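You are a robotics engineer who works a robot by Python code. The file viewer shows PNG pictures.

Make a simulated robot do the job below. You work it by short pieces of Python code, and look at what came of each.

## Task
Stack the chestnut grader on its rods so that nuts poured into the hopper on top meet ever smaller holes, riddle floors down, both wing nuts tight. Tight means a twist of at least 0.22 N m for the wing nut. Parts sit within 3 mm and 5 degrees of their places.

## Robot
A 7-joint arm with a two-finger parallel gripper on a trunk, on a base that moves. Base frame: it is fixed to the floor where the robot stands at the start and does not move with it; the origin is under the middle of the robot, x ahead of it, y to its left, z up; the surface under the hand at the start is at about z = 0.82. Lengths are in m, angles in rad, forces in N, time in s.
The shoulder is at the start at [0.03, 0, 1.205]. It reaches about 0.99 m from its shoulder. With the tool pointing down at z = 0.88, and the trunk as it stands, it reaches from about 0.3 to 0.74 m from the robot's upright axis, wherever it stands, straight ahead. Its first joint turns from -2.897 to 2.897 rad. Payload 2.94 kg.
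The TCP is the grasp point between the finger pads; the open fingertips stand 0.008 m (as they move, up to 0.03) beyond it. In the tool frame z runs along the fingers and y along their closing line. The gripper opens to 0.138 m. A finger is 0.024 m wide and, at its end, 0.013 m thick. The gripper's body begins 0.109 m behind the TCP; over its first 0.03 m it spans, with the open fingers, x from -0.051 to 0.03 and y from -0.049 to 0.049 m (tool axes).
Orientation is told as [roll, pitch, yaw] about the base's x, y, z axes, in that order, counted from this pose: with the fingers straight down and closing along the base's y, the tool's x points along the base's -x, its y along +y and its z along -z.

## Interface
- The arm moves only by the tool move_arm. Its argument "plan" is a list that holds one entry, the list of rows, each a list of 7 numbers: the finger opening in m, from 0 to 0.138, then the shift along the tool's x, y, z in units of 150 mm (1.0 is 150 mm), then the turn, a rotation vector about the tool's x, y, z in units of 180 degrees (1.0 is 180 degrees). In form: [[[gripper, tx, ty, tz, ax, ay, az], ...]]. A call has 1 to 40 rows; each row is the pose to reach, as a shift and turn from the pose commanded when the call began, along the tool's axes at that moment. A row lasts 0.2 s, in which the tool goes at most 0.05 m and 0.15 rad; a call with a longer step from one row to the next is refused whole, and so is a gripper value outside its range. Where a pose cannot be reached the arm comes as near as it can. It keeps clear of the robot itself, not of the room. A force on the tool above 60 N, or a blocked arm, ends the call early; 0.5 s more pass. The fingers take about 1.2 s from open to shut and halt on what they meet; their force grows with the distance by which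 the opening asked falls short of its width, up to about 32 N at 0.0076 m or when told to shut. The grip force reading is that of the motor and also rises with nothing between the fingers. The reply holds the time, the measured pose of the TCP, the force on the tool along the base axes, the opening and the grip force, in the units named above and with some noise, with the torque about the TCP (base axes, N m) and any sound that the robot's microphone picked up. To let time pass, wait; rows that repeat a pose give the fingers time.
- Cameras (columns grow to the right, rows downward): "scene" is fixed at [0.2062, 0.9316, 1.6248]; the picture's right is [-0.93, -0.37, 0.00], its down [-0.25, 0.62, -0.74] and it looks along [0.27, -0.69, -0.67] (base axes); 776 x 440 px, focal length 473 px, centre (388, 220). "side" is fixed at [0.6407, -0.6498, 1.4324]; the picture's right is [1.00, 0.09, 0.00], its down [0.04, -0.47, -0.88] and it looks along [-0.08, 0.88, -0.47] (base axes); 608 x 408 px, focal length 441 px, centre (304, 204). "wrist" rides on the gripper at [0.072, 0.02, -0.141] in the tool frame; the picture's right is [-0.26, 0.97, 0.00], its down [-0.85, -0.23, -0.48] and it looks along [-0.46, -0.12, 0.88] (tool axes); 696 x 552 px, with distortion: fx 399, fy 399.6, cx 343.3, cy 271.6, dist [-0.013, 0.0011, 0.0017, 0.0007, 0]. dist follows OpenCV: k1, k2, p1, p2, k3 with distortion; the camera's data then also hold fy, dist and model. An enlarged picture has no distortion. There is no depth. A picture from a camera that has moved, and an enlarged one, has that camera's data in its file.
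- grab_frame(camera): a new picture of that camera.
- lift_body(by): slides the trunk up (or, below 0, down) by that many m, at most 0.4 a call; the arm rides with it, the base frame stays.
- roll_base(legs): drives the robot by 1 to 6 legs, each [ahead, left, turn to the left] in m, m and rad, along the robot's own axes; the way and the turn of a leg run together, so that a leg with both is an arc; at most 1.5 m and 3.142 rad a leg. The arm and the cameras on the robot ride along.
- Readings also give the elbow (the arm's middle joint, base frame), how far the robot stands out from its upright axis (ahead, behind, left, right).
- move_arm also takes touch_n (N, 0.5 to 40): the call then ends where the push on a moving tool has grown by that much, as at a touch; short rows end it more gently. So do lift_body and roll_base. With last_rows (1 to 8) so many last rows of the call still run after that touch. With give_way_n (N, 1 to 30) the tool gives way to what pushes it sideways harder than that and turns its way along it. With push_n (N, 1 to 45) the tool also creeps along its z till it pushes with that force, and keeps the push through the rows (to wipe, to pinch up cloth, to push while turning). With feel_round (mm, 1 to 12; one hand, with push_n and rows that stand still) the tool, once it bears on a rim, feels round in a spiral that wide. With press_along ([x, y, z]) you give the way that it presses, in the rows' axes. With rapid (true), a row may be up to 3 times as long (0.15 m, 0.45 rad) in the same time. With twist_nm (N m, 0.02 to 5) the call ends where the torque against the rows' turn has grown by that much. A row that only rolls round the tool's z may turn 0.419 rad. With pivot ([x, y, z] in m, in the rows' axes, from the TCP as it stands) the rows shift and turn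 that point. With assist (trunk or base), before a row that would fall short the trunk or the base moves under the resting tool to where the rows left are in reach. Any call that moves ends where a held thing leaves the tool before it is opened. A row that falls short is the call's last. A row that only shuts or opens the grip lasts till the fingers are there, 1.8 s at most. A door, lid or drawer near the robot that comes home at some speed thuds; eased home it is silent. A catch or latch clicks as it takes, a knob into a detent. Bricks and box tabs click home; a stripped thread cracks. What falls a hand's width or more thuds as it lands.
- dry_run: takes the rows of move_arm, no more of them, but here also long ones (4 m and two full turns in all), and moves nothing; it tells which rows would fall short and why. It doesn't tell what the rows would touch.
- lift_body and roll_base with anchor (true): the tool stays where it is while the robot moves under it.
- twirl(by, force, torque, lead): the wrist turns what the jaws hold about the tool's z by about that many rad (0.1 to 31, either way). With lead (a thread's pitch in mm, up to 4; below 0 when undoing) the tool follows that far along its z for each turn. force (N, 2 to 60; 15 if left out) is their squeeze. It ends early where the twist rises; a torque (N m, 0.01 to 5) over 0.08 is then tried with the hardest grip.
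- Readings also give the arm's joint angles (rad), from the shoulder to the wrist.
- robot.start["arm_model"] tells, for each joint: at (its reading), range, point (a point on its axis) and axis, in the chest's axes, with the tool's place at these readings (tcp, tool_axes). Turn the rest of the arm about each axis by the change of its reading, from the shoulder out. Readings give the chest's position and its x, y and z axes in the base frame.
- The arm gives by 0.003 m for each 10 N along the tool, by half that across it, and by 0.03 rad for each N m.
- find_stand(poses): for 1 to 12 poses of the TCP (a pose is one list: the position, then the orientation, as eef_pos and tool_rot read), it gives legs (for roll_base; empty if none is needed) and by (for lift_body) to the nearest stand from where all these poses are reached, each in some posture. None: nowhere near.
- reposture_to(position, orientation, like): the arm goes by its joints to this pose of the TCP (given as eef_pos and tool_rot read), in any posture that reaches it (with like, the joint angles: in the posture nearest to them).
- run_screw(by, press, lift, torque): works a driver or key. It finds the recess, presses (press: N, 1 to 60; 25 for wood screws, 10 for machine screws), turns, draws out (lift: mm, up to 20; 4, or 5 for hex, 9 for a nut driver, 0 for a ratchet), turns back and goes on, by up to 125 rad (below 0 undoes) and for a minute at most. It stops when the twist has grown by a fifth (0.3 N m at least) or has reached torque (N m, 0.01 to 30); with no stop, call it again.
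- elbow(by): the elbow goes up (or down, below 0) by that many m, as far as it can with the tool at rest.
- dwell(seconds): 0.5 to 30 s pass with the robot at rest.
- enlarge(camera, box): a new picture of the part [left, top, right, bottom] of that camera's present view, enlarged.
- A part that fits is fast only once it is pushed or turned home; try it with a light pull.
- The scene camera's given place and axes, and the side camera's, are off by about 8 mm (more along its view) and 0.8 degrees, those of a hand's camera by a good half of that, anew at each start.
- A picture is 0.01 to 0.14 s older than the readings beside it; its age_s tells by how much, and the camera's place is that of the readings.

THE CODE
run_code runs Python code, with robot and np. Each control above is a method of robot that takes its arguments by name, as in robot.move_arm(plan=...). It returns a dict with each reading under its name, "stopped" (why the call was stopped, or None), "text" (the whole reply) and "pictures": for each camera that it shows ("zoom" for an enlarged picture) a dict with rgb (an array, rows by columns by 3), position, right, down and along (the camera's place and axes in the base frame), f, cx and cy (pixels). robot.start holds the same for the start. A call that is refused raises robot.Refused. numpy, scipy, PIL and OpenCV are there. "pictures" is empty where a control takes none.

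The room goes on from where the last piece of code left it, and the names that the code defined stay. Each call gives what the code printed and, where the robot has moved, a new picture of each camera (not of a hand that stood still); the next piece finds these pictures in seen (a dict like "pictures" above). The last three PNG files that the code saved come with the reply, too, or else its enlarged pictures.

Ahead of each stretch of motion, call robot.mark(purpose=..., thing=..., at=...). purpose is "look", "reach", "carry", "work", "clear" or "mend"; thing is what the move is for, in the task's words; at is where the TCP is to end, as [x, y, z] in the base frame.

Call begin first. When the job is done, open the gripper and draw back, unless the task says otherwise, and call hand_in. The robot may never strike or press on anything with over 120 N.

Request:
begin()

```text
The code runs in /workdir/runs/start0.
time_s: 0.0
eef_pos: [0.4235, 0.0435, 1.2258]
tool_rot: [0.0, 0.0, 0.0]
contact_force: [0.0, 0.2, 0.4]
ft_torque: [0.02, -0.02, 0.02]
gripper_width: 0.138
grasp_force: 0.0
joint angles: [-0.407, 0.047, -0.309, 1.812, 0.014, 1.285, 0.094]
elbow: [0.0797, 0.0118, 1.5606]
trunk travel left (down, up): [-0.425, 0.029]
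robot x, y, heading: [0.0023, 0.0026, 0.002]
stands out: [0.474, 0.283, 0.283, 0.283]
chest position: [0.0001, 0.0002, 1.2061]
chest axes: [[1.0, 0.0, 0.0], [0.0, 1.0, 0.0], [0.0, 0.0, 1.0]]
at 0 s; pictures: scene, wrist, side
```

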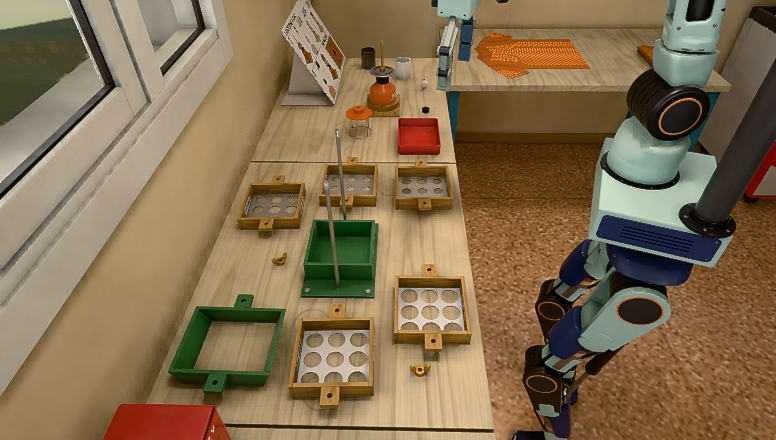

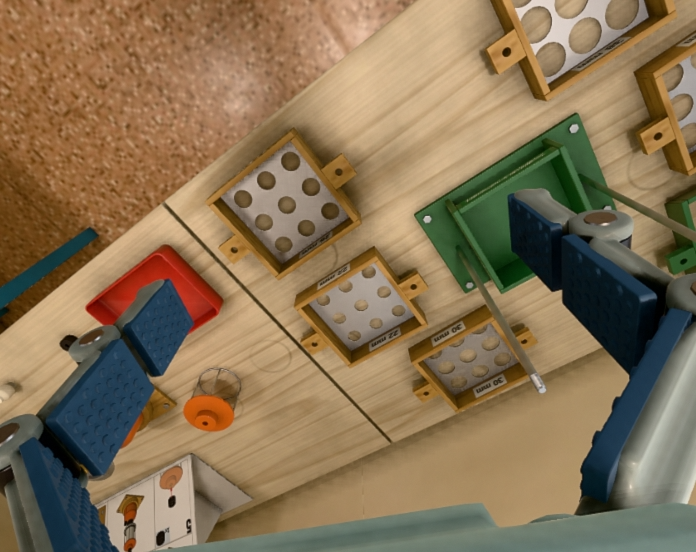

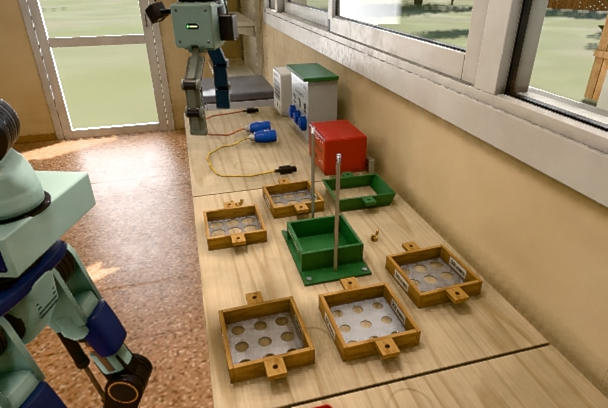

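```python
import json
print({k:(v if k!='pictures' else None) for k,v in robot.start.items()})
for c,p in robot.start['pictures'].items():
    print(c,{k:v for k,v in p.items() if k!='rgb'})
Z={}
Z['s1']=robot.enlarge(camera='scene',box=[220,140,470,250])
Z['s2']=robot.enlarge(camera='scene',box=[160,255,480,420])
Z['s3']=robot.enlarge(camera='scene',box=[255,120,405,310])
```

```text
{'stopped': None, 'text': 'time_s: 0.0\neef_pos: [0.4235, 0.0435, 1.2258]\ntool_rot: [0.0, 0.0, 0.0]\ncontact_force: [0.0, 0.2, 0.4]\nft_torque: [0.02, -0.02, 0.02]\ngripper_width: 0.138\ngrasp_force: 0.0\njoint angles: [-0.407, 0.047, -0.309, 1.812, 0.014, 1.285, 0.094]\nelbow: [0.0797, 0.0118, 1.5606]\ntrunk travel left (down, up): [-0.425, 0.029]\nrobot x, y, heading: [0.0023, 0.0026, 0.002]\nstands out: [0.474, 0.283, 0.283, 0.283]\nchest position: [0.0001, 0.0002, 1.2061]\nchest axes: [[1.0, 0.0, 0.0], [0.0, 1.0, 0.0], [0.0, 0.0, 1.0]]', 'time_s': 0.0, 'eef_pos': [0.4235, 0.0435, 1.2258], 'tool_rot': [0.0, 0.0, 0.0], 'contact_force': [0.0, 0.2, 0.4], 'ft_torque': [0.02, -0.02, 0.02], 'gripper_width': 0.138, 'grasp_force': 0.0, 'joint angles': [-0.407, 0.047, -0.309, 1.812, 0.014, 1.285, 0.094], 'elbow': [0.0797, 0.0118, 1.5606], 'trunk travel left (down, up)': [-0.425, 0.029], 'robot x, y, heading': [0.0023, 0.0026, 0.002], 'stands out': [0.474, 0.283, 0.283, 0.283], 'chest position': [0.0001, 0.0002, 1.2061], 'chest axes': [[1.0, 0.0, 0.0], [0.0, 1.0, 0.0], [0.0, 0.0, 1.0]], 'pictures': None, 'arm_model': {'at': [-0.40649, 0.04643, -0.3084, 1.81235, 0.01466, 1.28491, 0.09407], 'range': [[-2.86234, 2.86234], [-1.46608, 2.05949], [-2.56563, 2.56563], [0.03491, 2.56563], [-2.86234, 2.86234], [-2.00713, 2.00713], [-3.00197, 3.00197]], 'point': [[0.03, 0.0, -0.14], [0.03, 0.0, 0.0], [0.0346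, 0.002, 0.1079], [0.0793, 0.0099, 0.3581], [0.1959, 0.0214, 0.3593], [0.4232, 0.0429, 0.2923], [0.4232, 0.0429, 0.2223]], 'axis': [[0.0, 0.0, -1.0], [-0.3953, 0.9185, 0.0], [0.0426, 0.0183, 0.9989], [-0.0981, 0.9951, -0.0141], [0.9552, 0.0902, -0.2819], [-0.094, 0.9956, 0.0001], [0.0001, 0.0001, -1.0]], 'slides': [False, False, False, False, False, False, False], 'tcp': [0.4232, 0.0429, 0.0203], 'tool_axes': [[-1.0, 0.0, -0.0001], [0.0, 1.0, 0.0001], [0.0001, 0.0001, -1.0]]}}
scene {'position': array([0.2062, 0.9316, 1.6248]), 'right': array([-0.9302, -0.3672,  0.    ]), 'down': array([-0.2465,  0.6245, -0.7411]), 'along': array([ 0.2721, -0.6893, -0.6714]), 'f': 472.9, 'cx': 388.0, 'cy': 220.0, 'age_s': 0.044}
wrist {'position': array([0.3508, 0.0618, 1.3663]), 'right': array([2.621e-01, 9.651e-01, 6.000e-04]), 'down': array([ 0.8488, -0.2309,  0.4755]), 'along': array([ 0.459 , -0.1241, -0.8797]), 'f': 399.0, 'cx': 343.3, 'cy': 271.6, 'fy': 399.6, 'dist': array([-0.013 ,  0.0011,  0.0017,  0.0007,  0.    ]), 'model': 'radial', 'age_s': 0.052}
side {'position': array([ 0.6407, -0.6498,  1.4324]), 'right': array([0.9961, 0.0883, 0.    ]), 'down': array([ 0.0413, -0.4656, -0.884 ]), 'along': array([-0.078 ,  0.8806, -0.4674]), 'f': 440.7, 'cx': 304.0, 'cy': 204.0, 'age_s': 0.085}
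at 0 s; pictures: 002_zoom.png, 003_zoom.png, 004_zoom.png
```

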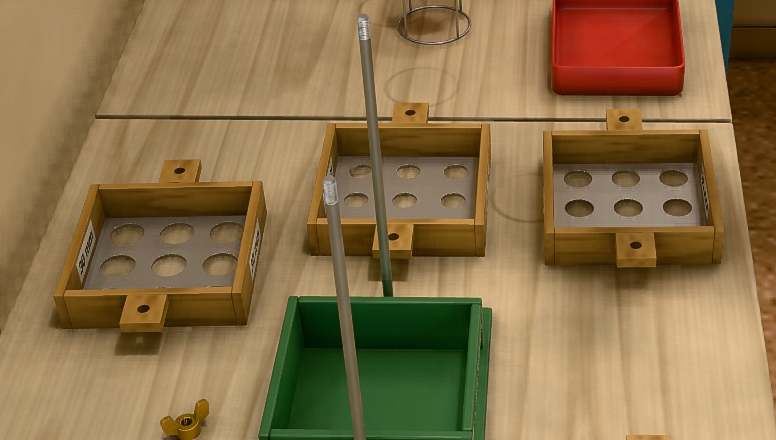

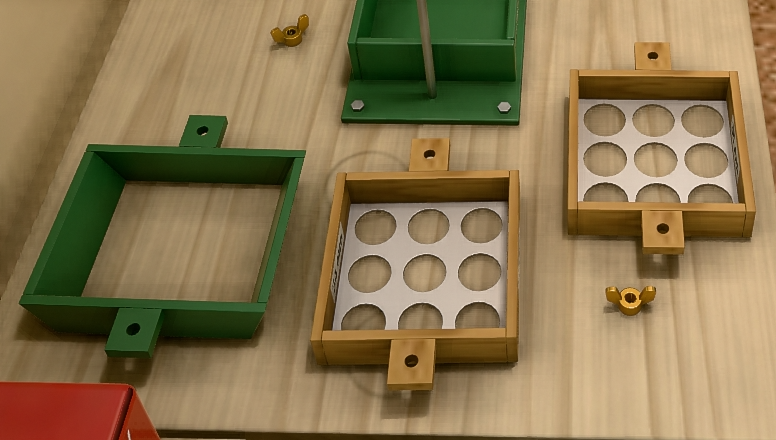

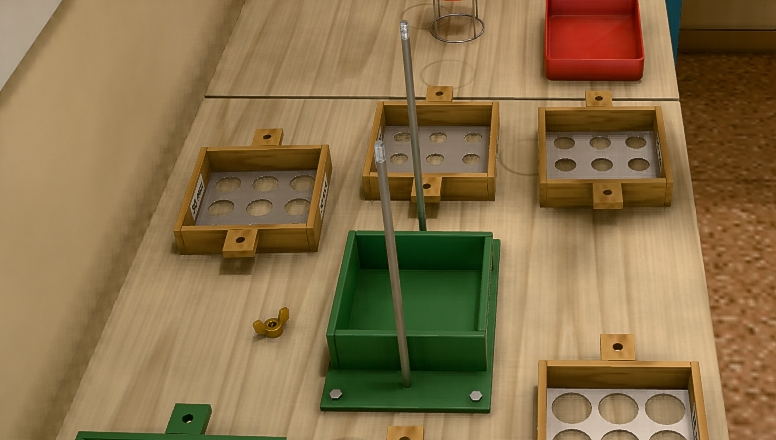

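```python
Z['w1']=robot.enlarge(camera='wrist',box=[195,115,445,375])
Z['w2']=robot.enlarge(camera='wrist',box=[470,0,696,180])
Z['w3']=robot.enlarge(camera='wrist',box=[390,100,640,420])
```

```text
at 0 s; pictures: 005_zoom.png, 006_zoom.png, 007_zoom.png
```

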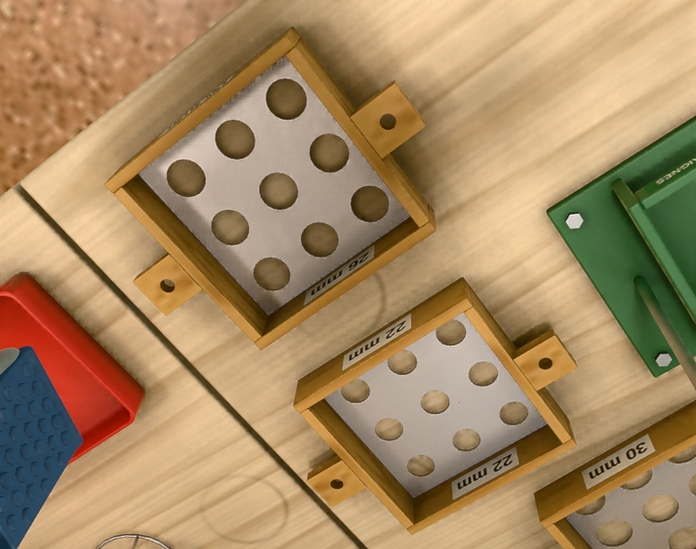

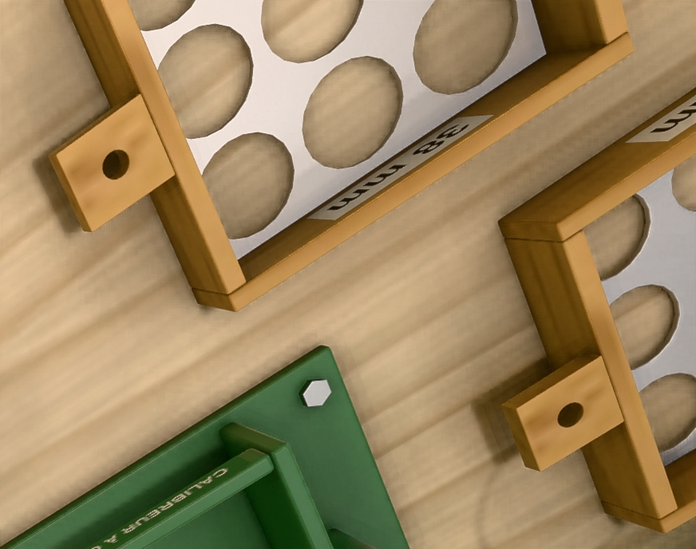

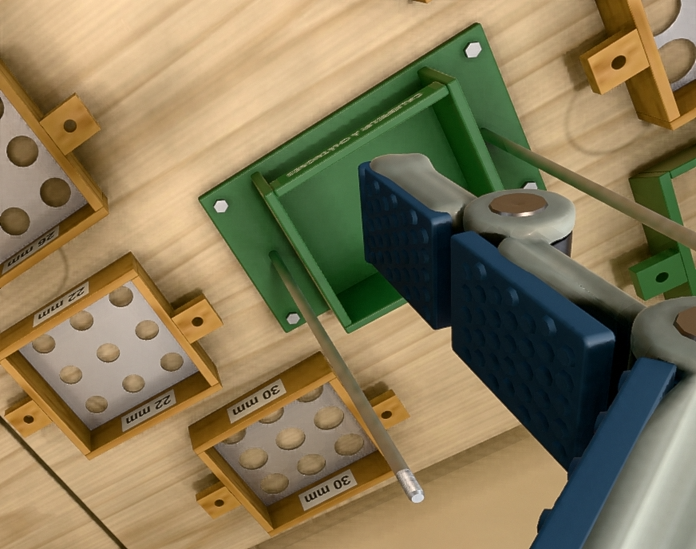

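```python
Z['d1']=robot.enlarge(camera='side',box=[195,160,405,290])
Z['d2']=robot.enlarge(camera='side',box=[205,265,435,400])
Z['d3']=robot.enlarge(camera='side',box=[340,200,500,320])
```

```text
at 0 s; pictures: 008_zoom.png, 009_zoom.png, 010_zoom.png
```

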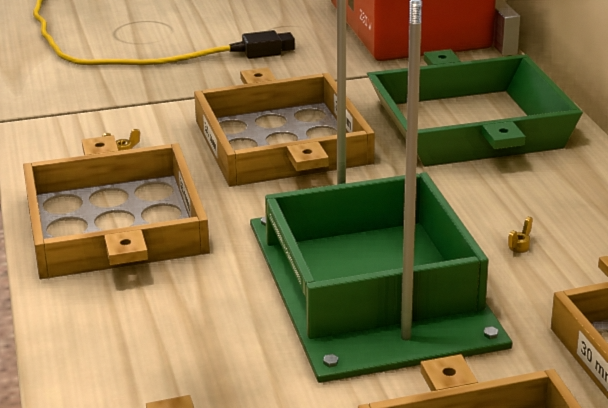

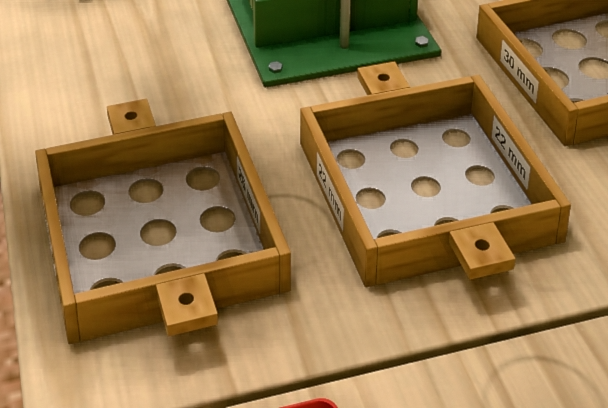

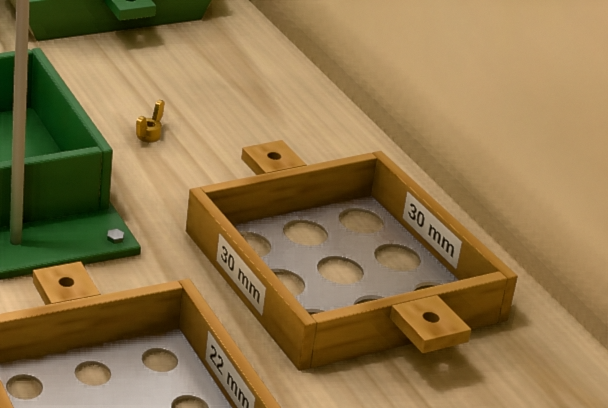

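```python
print({k:v for k,v in Z['d3']['pictures']['zoom'].items() if k!='rgb'})
print(Z['d3'].keys())
Z['d4']=robot.enlarge(camera='side',box=[255,170,335,225])
Z['n1']=robot.enlarge(camera='scene',box=[390,350,450,390])
Z['n2']=robot.enlarge(camera='scene',box=[250,240,310,280])
```

```text
{'position': array([ 0.6407, -0.6498,  1.4324]), 'right': array([0.9961, 0.0883, 0.    ]), 'down': array([ 0.0413, -0.4656, -0.884 ]), 'along': array([-0.078 ,  0.8806, -0.4674]), 'f': 1498.3, 'cx': -90.4, 'cy': 13.6, 'age_s': 0.085}
dict_keys(['stopped', 'text', '3.40 times; it has an f, cx and cy of its own', 'pictures'])
at 0 s; pictures: 011_zoom.png, 012_zoom.png, 013_zoom.png
```

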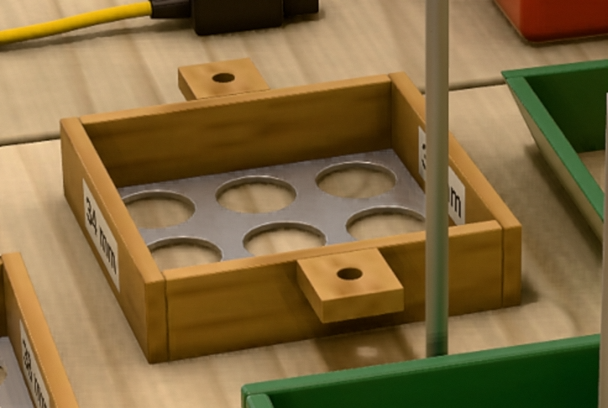

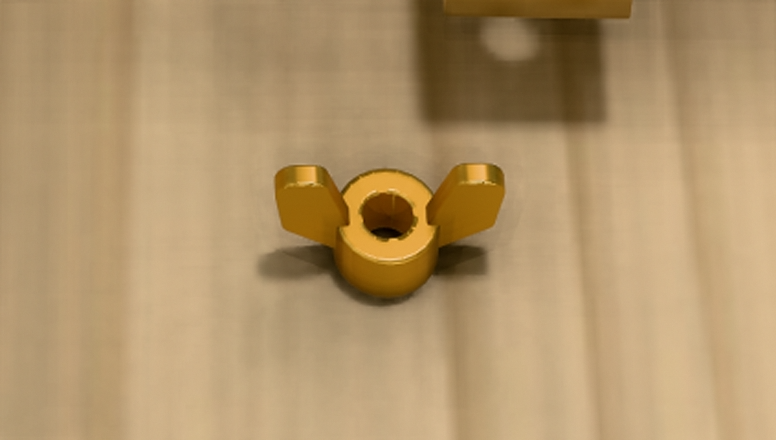

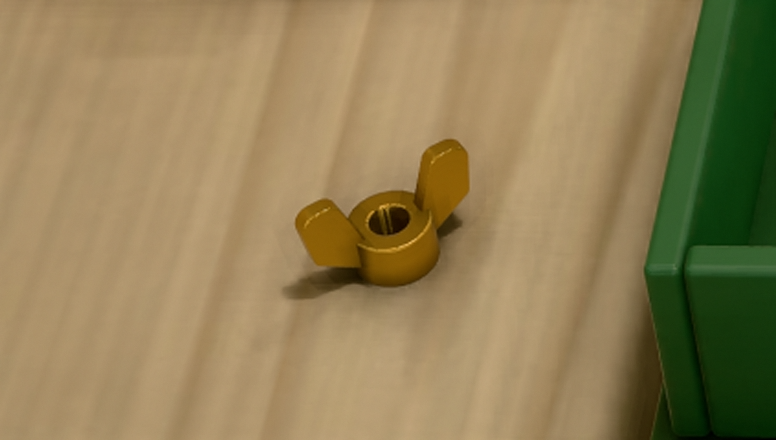

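```python
import cv2, numpy as np
from PIL import Image
from scipy.spatial.transform import Rotation as Rot
from scipy.optimize import least_squares
np.set_printoptions(precision=4,suppress=True,linewidth=150)
SZ={'scene':(776,440),'side':(608,408),'wrist':(696,552)}
F0={'scene':(472.9,388,220),'side':(440.7,304,204),'wrist':(399.0,343.3,271.6)}
def camof(p):
    R=np.array([p['right'],p['down'],p['along']],float)
    u,s,vt=np.linalg.svd(R); R=u@vt
    return dict(C=np.array(p['position'],float),R=R,f=p['f'],cx=p['cx'],cy=p['cy'])
def proj(c,P):
    q=(np.atleast_2d(P)-c['C'])@c['R'].T
    return np.stack([c['f']*q[:,0]/q[:,2]+c['cx'],c['f']*q[:,1]/q[:,2]+c['cy']],1)
def ray(c,uv):
    uv=np.atleast_2d(uv).astype(float)
    d=np.stack([(uv[:,0]-c['cx'])/c['f'],(uv[:,1]-c['cy'])/c['f'],np.ones(len(uv))],1)@c['R']
    return d/np.linalg.norm(d,axis=1,keepdims=True)
def onz(c,uv,z):
    d=ray(c,uv); t=(z-c['C'][2])/d[:,2]
    return c['C']+d*t[:,None]
def save(name,img): Image.fromarray(np.clip(img,0,255).astype(np.uint8)).save(name)
def mosaic(cam,box,s=4):
    W,H=SZ[cam]; w,h=W/s,H/s
    f0,cx0,cy0=F0[cam]
    l,t,r,b=box
    out=np.zeros((int((b-t)*s),int((r-l)*s),3),np.uint8)
    F=f0*s; CX=(cx0-l)*s; CY=(cy0-t)*s
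    nx=max(1,int(np.ceil((r-l-8)/(w-8)))); ny=max(1,int(np.ceil((b-t-8)/(h-8))))
    for y in np.linspace(t,max(t,b-h),ny):
        for x in np.linspace(l,max(l,r-w),nx):
            x0=int(round(min(x,W-w))); y0=int(round(min(y,H-h)))
            p=robot.enlarge(camera=cam,box=[x0,y0,x0+int(w),y0+int(h)])['pictures']['zoom']
            k=F/p['f']
            # pixel centres at integer+0.5 convention
            M=np.array([[k,0,CX-k*p['cx']+0.5*k-0.5],[0,k,CY-k*p['cy']+0.5*k-0.5]])
            im=cv2.warpAffine(p['rgb'],M,out.shape[1::-1],flags=cv2.INTER_CUBIC)
            m=cv2.warpAffine(np.ones(p['rgb'].shape[:2],np.uint8),M,out.shape[1::-1],flags=cv2.INTER_NEAREST)
            m=cv2.erode(m,np.ones((5,5),np.uint8))>0
            out[m]=im[m]
    c=camof(p); c.update(f=F,cx=CX-0.5,cy=CY-0.5,img=out)
    return c
MS=mosaic('scene',[160,120,480,420]); MD=mosaic('side',[195,140,495,400]); MW=mosaic('wrist',[196,0,696,430])
save('ms.png',MS['img']); save('md.png',MD['img']); save('mw.png',MW['img'])
```

```text
at 0 s; pictures: ms.png, md.png, mw.png
```

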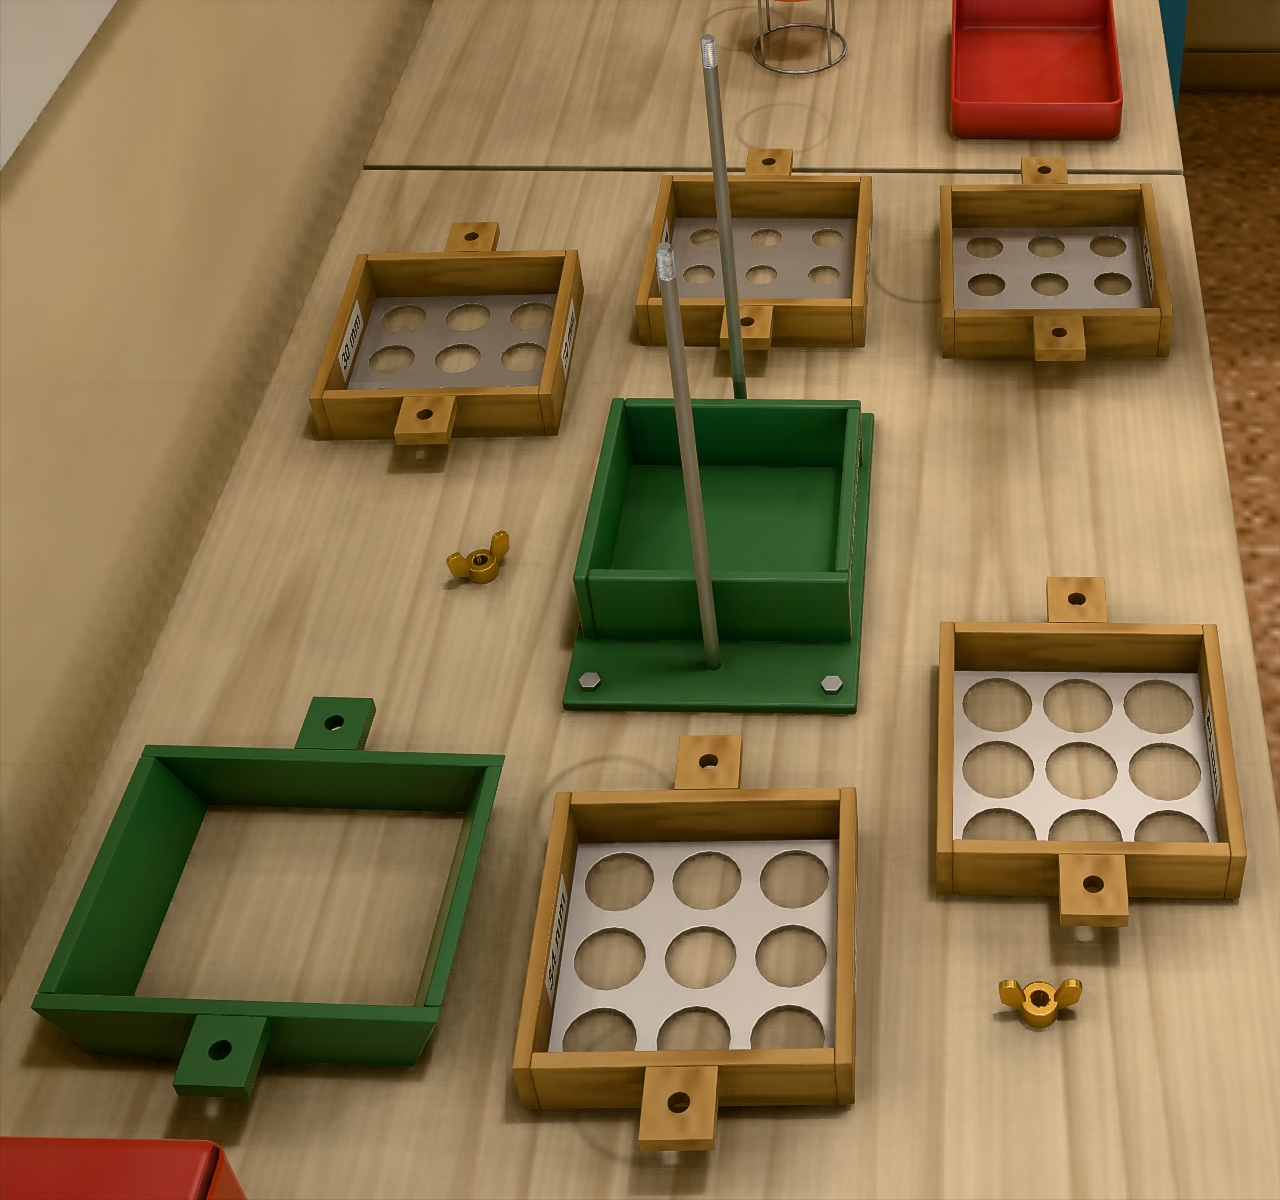

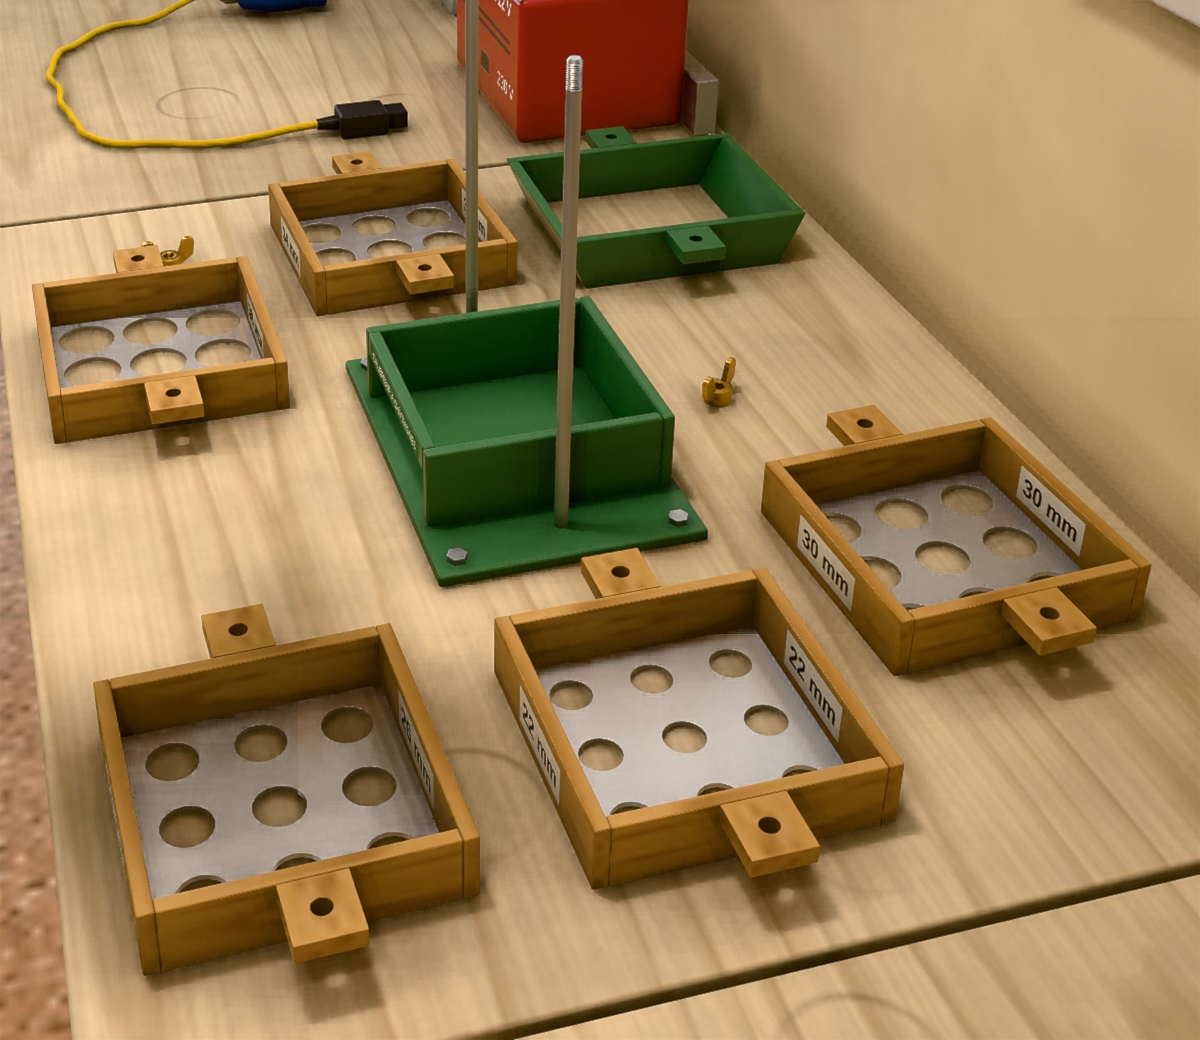

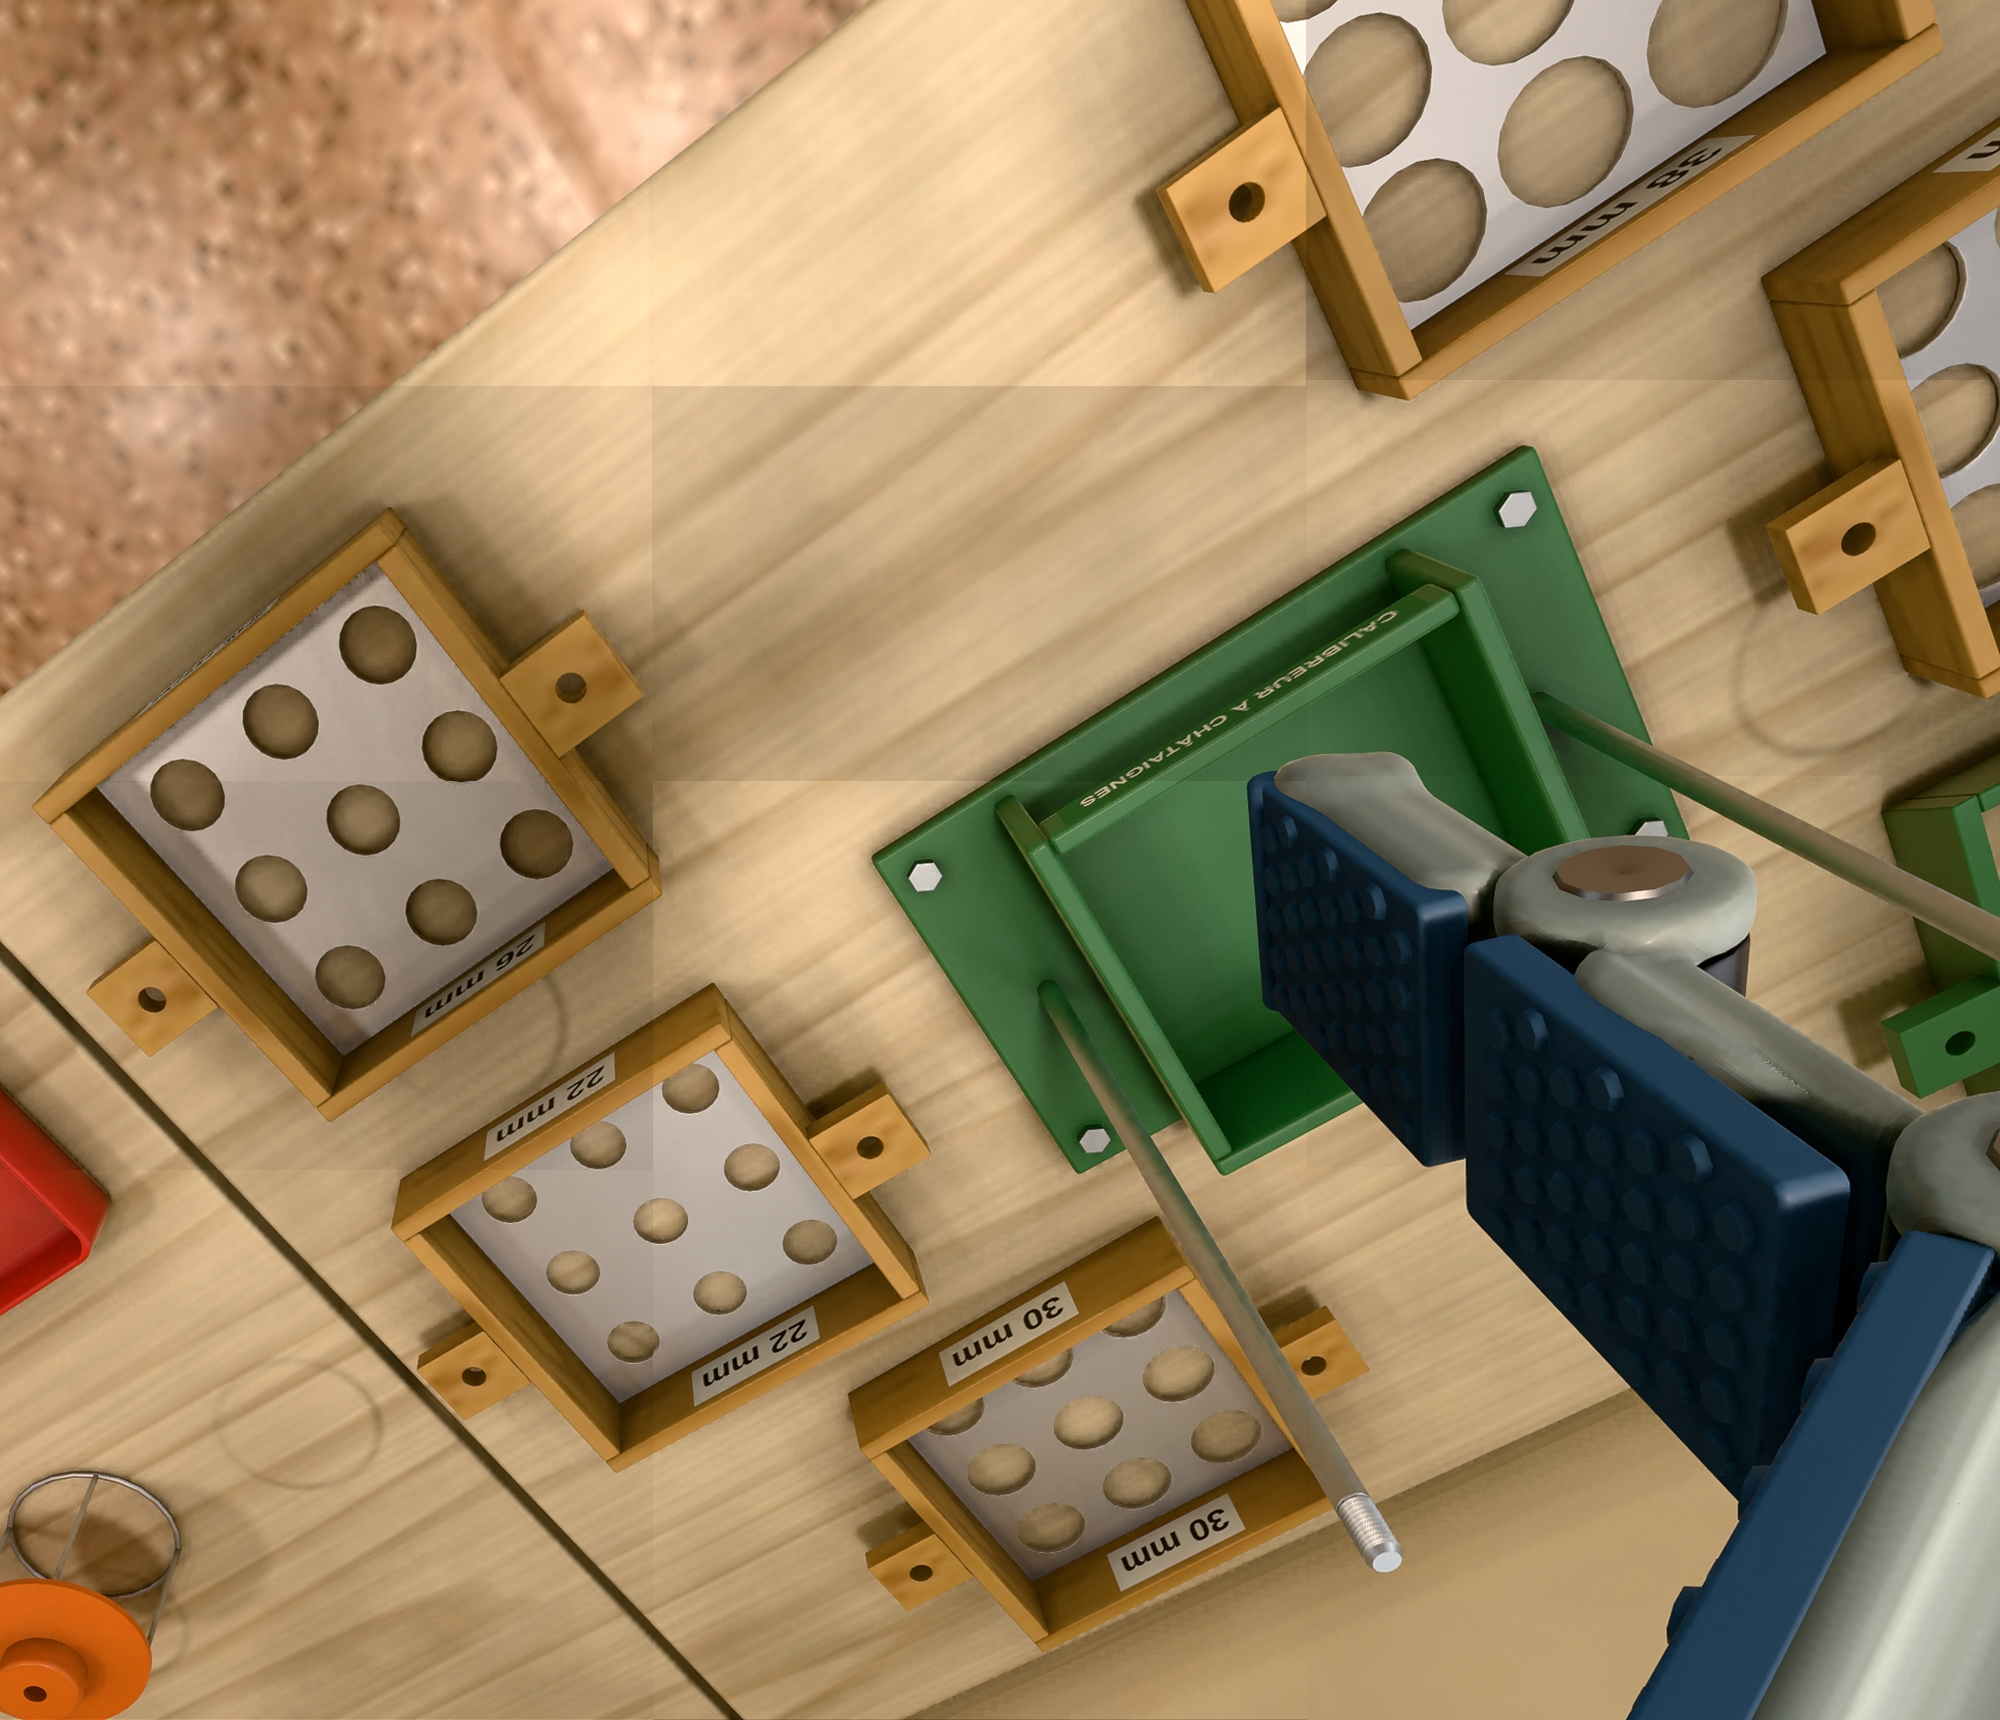

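```python
from scipy import ndimage as ndi
def ellfit(img,uv,rmax=22,dark=True,ret=False,rmin=2):
    g=ndi.gaussian_filter(img.astype(float)@np.array([.4,.5,.1]),0.8)
    c=np.array(uv,float)
    for it in range(2):
        pts=[]
        rr=np.arange(rmin,rmax,0.25)
        for a in np.linspace(0,2*np.pi,48,endpoint=False):
            x=c[0]+rr*np.cos(a); y=c[1]+rr*np.sin(a)
            v=ndi.map_coordinates(g,[y,x],order=1,mode='nearest')
            d=np.gradient(v)*(1 if dark else -1)
            i=np.argmax(d); pts.append([x[i],y[i]])
        pts=np.array(pts,np.float32)
        keep=np.ones(len(pts),bool)
        for k in range(4):
            e=cv2.fitEllipse(pts[keep]); (ex,ey),(w,h),an=e
            t=np.radians(an); q=(pts-[ex,ey])@np.array([[np.cos(t),-np.sin(t)],[np.sin(t),np.cos(t)]])
            r=np.abs(np.hypot(q[:,0]/(w/2),q[:,1]/(h/2))-1)*min(w,h)/2
            keep=r<=max(np.percentile(r,75),0.4)
        c=np.array([ex,ey])
    return (c,e,np.median(r)) if ret else c
oS={'r30a':(471,237),'r30b':(425,414),'r22a':(768,161),'r22b':(747,321),'r26a':(1044,170),'r26b':(1059,332),'r38a':(1077,599),'r38b':(1093,883),'r34a':(709,761),'r34b':(679,1102),'hopa':(334,722),'hopb':(220,1049)}
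oD={'r26a':(321,906),'r26b':(238,629),'r22a':(769,825),'r22b':(620,571),'r30a':(1049,613),'r30b':(865,423),'r38a':(173,392),'r38b':(138,258),'r34a':(424,267),'r34b':(356,162),'hopa':(695,238),'hopb':(611,136)}
oW={'r26a':(152,998),'r26b':(571,687),'r22a':(474,1376),'r22b':(870,1147),'r30a':(921,1572),'r30b':(1314,1364),'r38a':(1246,201),'r34a':(1858,538),'hopa':(1960,1042)}
tiles=[]
for M,o,rm in((MS,oS,16),(MD,oD,16),(MW,oW,24)):
    row=[]
    for k in o:
        c,e,r=ellfit(M['img'],o[k],rm,ret=True); 
        x0,y0=int(o[k][0])-25,int(o[k][1])-25
        t=cv2.resize(M['img'][y0:y0+50,x0:x0+50],None,fx=2.4,fy=2.4,interpolation=cv2.INTER_CUBIC).copy()
        cv2.ellipse(t,(((c[0]-x0+.5)*2.4-.5,(c[1]-y0+.5)*2.4-.5),(e[1][0]*2.4,e[1][1]*2.4),e[2]),(255,0,0),1)
        row.append(t); o[k]=c
    while len(row)<12: row.append(np.zeros_like(t))
    tiles.append(np.hstack(row))
save('t.png',np.vstack(tiles))
MS2=mosaic('scene',[290,110,400,200],6); MD2=mosaic('side',[285,115,365,180],6)
save('a.png',MS2['img']); save('b.png',MD2['img'])
```

```text
at 0 s; pictures: t.png, a.png, b.png
```

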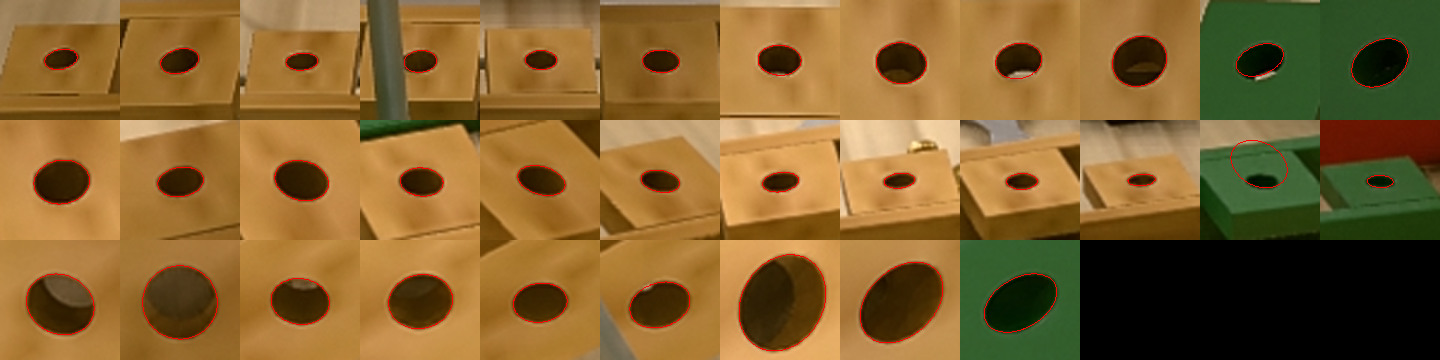

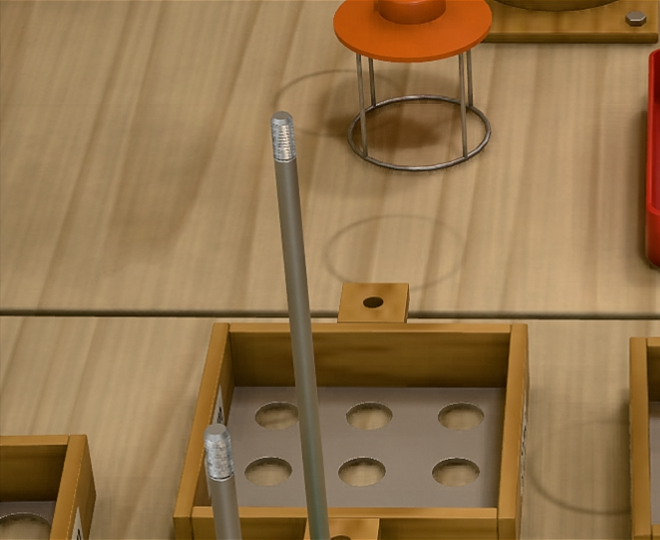

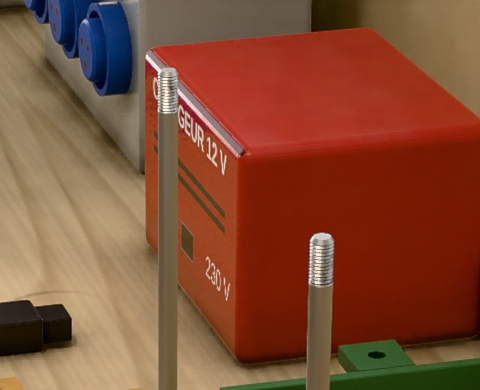

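```python
oD['hopa']=ellfit(MD['img'],(695.5,238.5),9); print(oD['hopa'])
def crop(M,uv,r=25,s=6,grid=True,marks=()):
    x0,y0=int(round(uv[0]))-r,int(round(uv[1]))-r
    A=np.array([[s,0,-x0*s],[0,s,-y0*s]],float)
    t=cv2.warpAffine(M['img'],A,(2*r*s,2*r*s),flags=cv2.INTER_CUBIC)
    if grid:
        st=10 if r<=60 else 20 if r<=120 else 50
        for x in range((x0//st+1)*st,x0+2*r,st):
            cv2.line(t,(int((x-x0)*s),0),(int((x-x0)*s),8),(255,255,0),1); cv2.putText(t,str(x),(int((x-x0)*s)-12,20),0,0.35,(255,255,0),1)
        for y in range((y0//st+1)*st,y0+2*r,st):
            cv2.line(t,(0,int((y-y0)*s)),(8,int((y-y0)*s)),(255,255,0),1); cv2.putText(t,str(y),(10,int((y-y0)*s)+4),0,0.35,(255,255,0),1)
    for m in marks:
        cv2.drawMarker(t,(int(round((m[0]-x0)*s)),int(round((m[1]-y0)*s))),(255,0,0),0,9,1)
    return t
L=[(MS2,(282,116)),(MS2,(216,429)),(MD2,(167,70)),(MD2,(321,236)),(MW,(1386,1560))]
L2=[(MS,(589,680)),(MS,(832,684)),(MD,(457,554)),(MD,(678,516)),(MS,(713,665))]
L3=[(MW,(925,876)),(MW,(1095,1139)),(MW,(1517,509)),(MD,(561,524)),(MW,(1047,991))]
save('t.png',np.vstack([np.hstack([crop(M,u,marks=[u]) for M,u in l]) for l in (L,L2,L3)]))
```

```text
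[695.5262 238.2471]
at 0 s; pictures: t.png
```

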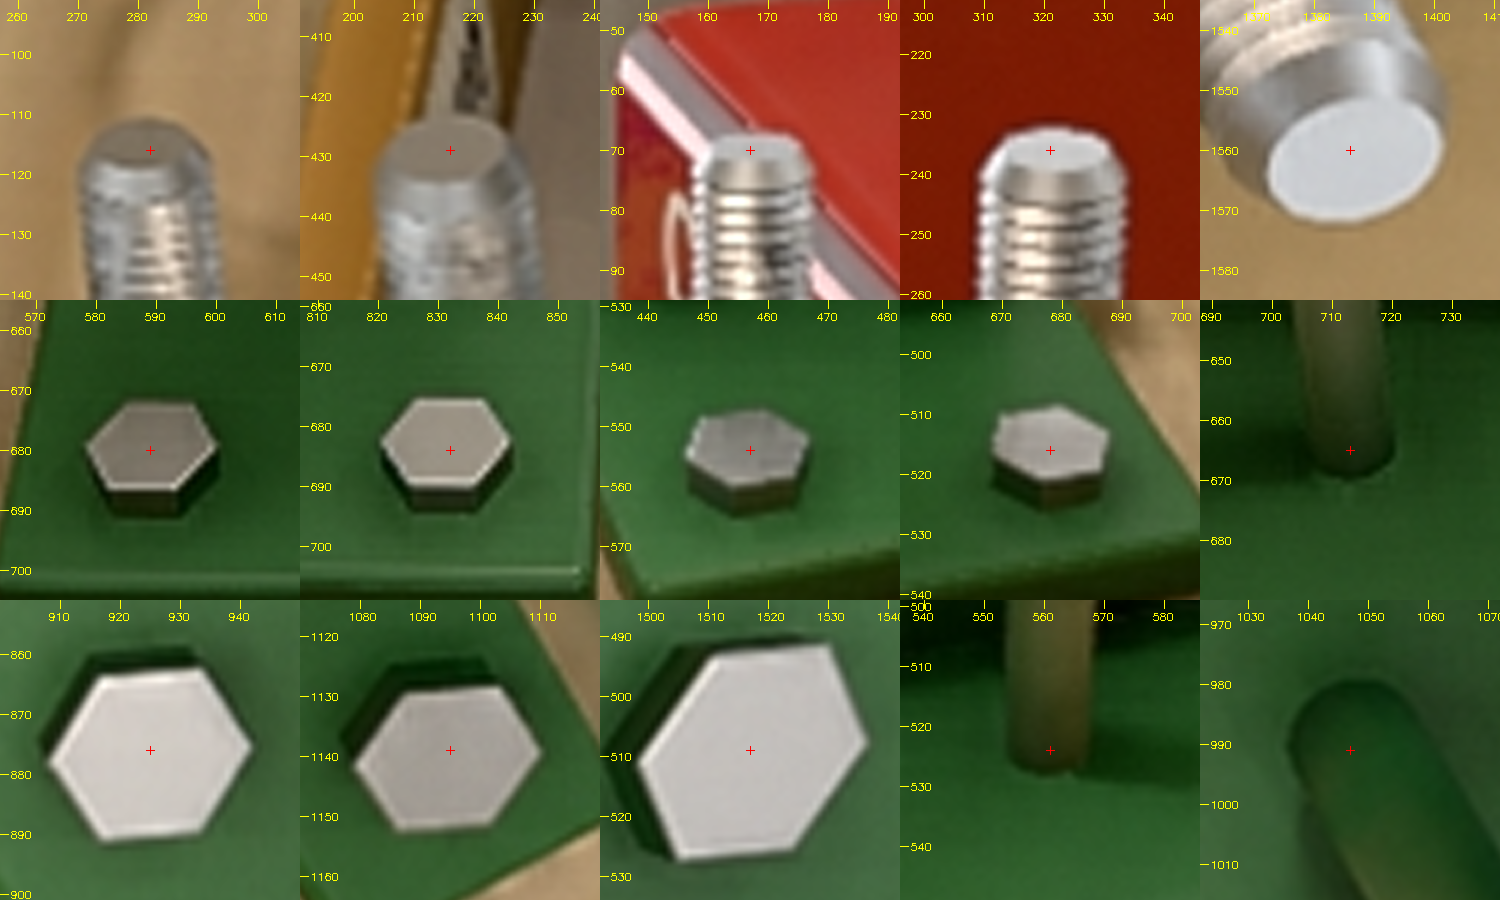

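```python
OBS=[]  # (camdict, group, name, uv, sigma)
def addobs(M,grp,d,sig=0.5):
    for k,uv in d.items(): OBS.append((M,grp,k,np.array(uv,float),sig))
addobs(MS,'scene',oS); addobs(MD,'side',oD); addobs(MW,'w0',oW)
addobs(MS2,'scene',{'roda':(281.3,114.8),'rodb':(215.5,428.7)},0.8)
addobs(MD2,'side',{'rodb':(167.5,69.3),'roda':(321.4,235.6)},0.8)
addobs(MW,'w0',{'roda':(1386.8,1561.4),'bolt_an':(925,876.7),'bolt_af':(1094.5,1140.3),'bolt_bn':(1517.4,509.2)})
addobs(MS,'scene',{'bolt_bf':(589.2,679.3),'bolt_bn':(831.4,682.8)})
addobs(MD,'side',{'bolt_an':(456.4,553.4),'bolt_af':(678,514.4)})
addobs(MS,'scene',{'rodb0':(713,664.3)},1); addobs(MD,'side',{'roda0':(561,523.5)},1); addobs(MW,'w0',{'roda0':(1048,989.5)},1)
def adj(c,d):
    # d: 3 shift + 3 rot, in camera axes
    o=dict(c); o['C']=c['C']+d[:3]@c['R']; o['R']=Rot.from_rotvec(d[3:6]).as_matrix().T@c['R']; return o
def tri(lst):
    A=np.zeros((3,3)); b=np.zeros(3)
    for c,uv in lst:
        d=ray(c,uv)[0]; P=np.eye(3)-np.outer(d,d); A+=P; b+=P@c['C']
    return np.linalg.solve(A,b)
RID=['r22','r26','r30','r34','r38']
def BA(extra=None,verbose=True,wsig=(0.0004,0.001)):
    names=sorted({o[2] for o in OBS}); grps=sorted({o[1] for o in OBS if o[1][0]=='w'})
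    X0=[]
    for n in names:
        l=[(o[0],o[3]) for o in OBS if o[2]==n]
        X0.append(tri(l) if len(l)>1 else onz(l[0][0],l[0][1],0.83)[0])
    ng=len(grps)
    x0=np.concatenate([np.zeros(18+6*ng),np.ravel(X0)])
    def unpack(x):
        D={'scene':x[:6],'side':x[6:12],'wm':x[12:18]}
        for i,g in enumerate(grps): D[g]=x[12:18]+x[18+6*i:24+6*i]
        return D,dict(zip(names,x[18+6*ng:].reshape(-1,3)))
    def res(x,sp=False):
        D,P=unpack(x); r=[]; cache={}
        for M,g,n,uv,s in OBS:
            if id(M) not in cache: cache[id(M)]=adj(M,D[g])
            r.append((proj(cache[id(M)],P[n])[0]-uv)/s)
        if sp: return r
        sf=np.array([.005,.005,.008,.008,.008,.008])
        r+= [x[:6]/sf,x[6:12]/sf,x[12:18]/(sf*0.55)]
        for i in range(ng): r.append(x[18+6*i:24+6*i]/np.repeat(wsig,3))
        z=np.array([P[k+e][2] for k in RID for e in 'ab']); r.append((z-z.mean())/0.0001)
        L=np.array([np.linalg.norm(P[k+'a']-P[k+'b']) for k in RID+['hop','rod']]); r.append((L-L.mean())/0.0002)
        r.append([(P['hopa'][2]-P['hopb'][2])/1e-4,(P['roda'][2]-P['rodb'][2])/1e-4,(P['roda0'][2]-P['rodb0'][2])/1e-4])
        r.append((P['roda']-P['roda0'])[:2]/1e-4); r.append((P['rodb']-P['rodb0'])[:2]/1e-4)
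        z=np.array([P['bolt_'+k][2] for k in('an','af','bn','bf')]); r.append((z-z.mean())/1e-4)
        if extra: r+=extra(P,D)
        return np.concatenate([np.ravel(a) for a in r])
    s=least_squares(res,x0,x_scale=1e-3,loss='soft_l1',f_scale=2)
    D,P=unpack(s.x)
    if verbose:
        rr=res(s.x,True); print('cost',s.cost,'rms',np.sqrt(np.mean(np.square(rr))))
        for o,r in zip(OBS,rr):
            if np.abs(r).max()>2: print('  out',o[1],o[2],r*o[4])
        for k in D: print(k,D[k]*1000)
    return D,P
D,P=BA()
for k,v in P.items(): print(k,v)
def pose2(P,k):
    a,b=P[k+'a'],P[k+'b']; return (a+b)/2,np.arctan2(-(b-a)[0],(b-a)[1]),np.linalg.norm(a-b)
for k in RID+['hop','rod']:
    c,y,L=pose2(P,k); print(k,c,np.degrees(y).round(2),L.round(4))
```

```text
cost 7.717470013723581 rms 0.21409945909065778
scene [-1.6012 -1.8504  5.0483 18.356  -7.317   6.1267]
side [ -1.3833  -1.5228 -12.3202  -0.9595  -4.3147   8.0083]
wm [ 1.2812 -1.1415  1.2852 -0.8636 -0.9959 -3.2925]
w0 [ 1.3076 -1.1651  1.2957 -0.908  -1.047  -3.4523]
bolt_af [0.7003 0.1691 0.8357]
bolt_an [0.5769 0.1238 0.8357]
bolt_bf [0.6268 0.3693 0.8357]
bolt_bn [0.5034 0.3239 0.8357]
hopa [0.7206 0.4614 0.8635]
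hopb [0.6605 0.6347 0.8635]
r22a [ 0.7301 -0.0875  0.8595]
r22b [0.6661 0.0843 0.8595]
r26a [ 0.5419 -0.1476  0.8595]
r26b [0.4745 0.0229 0.8595]
r30a [0.8821 0.0674 0.8595]
r30b [0.8111 0.2365 0.8595]
r34a [0.532  0.4118 0.8595]
r34b [0.4626 0.5815 0.8595]
r38a [0.3931 0.2392 0.8595]
r38b [0.3294 0.4111 0.8595]
roda [0.6335 0.1605 1.1167]
roda0 [0.6336 0.1605 0.8323]
rodb [0.5704 0.3326 1.1167]
rodb0 [0.5704 0.3326 0.8323]
r22 [ 0.6981 -0.0016  0.8595] 20.45 0.1833
r26 [ 0.5082 -0.0623  0.8595] 21.57 0.1833
r30 [0.8466 0.1519 0.8595] 22.76 0.1833
r34 [0.4973 0.4966 0.8595] 22.27 0.1833
r38 [0.3613 0.3251 0.8595] 20.33 0.1833
hop [0.6906 0.5481 0.8635] 19.12 0.1834
rod [0.602  0.2465 1.1167] 20.14 0.1834
at 0 s; pictures: none, as the robot has not moved
```

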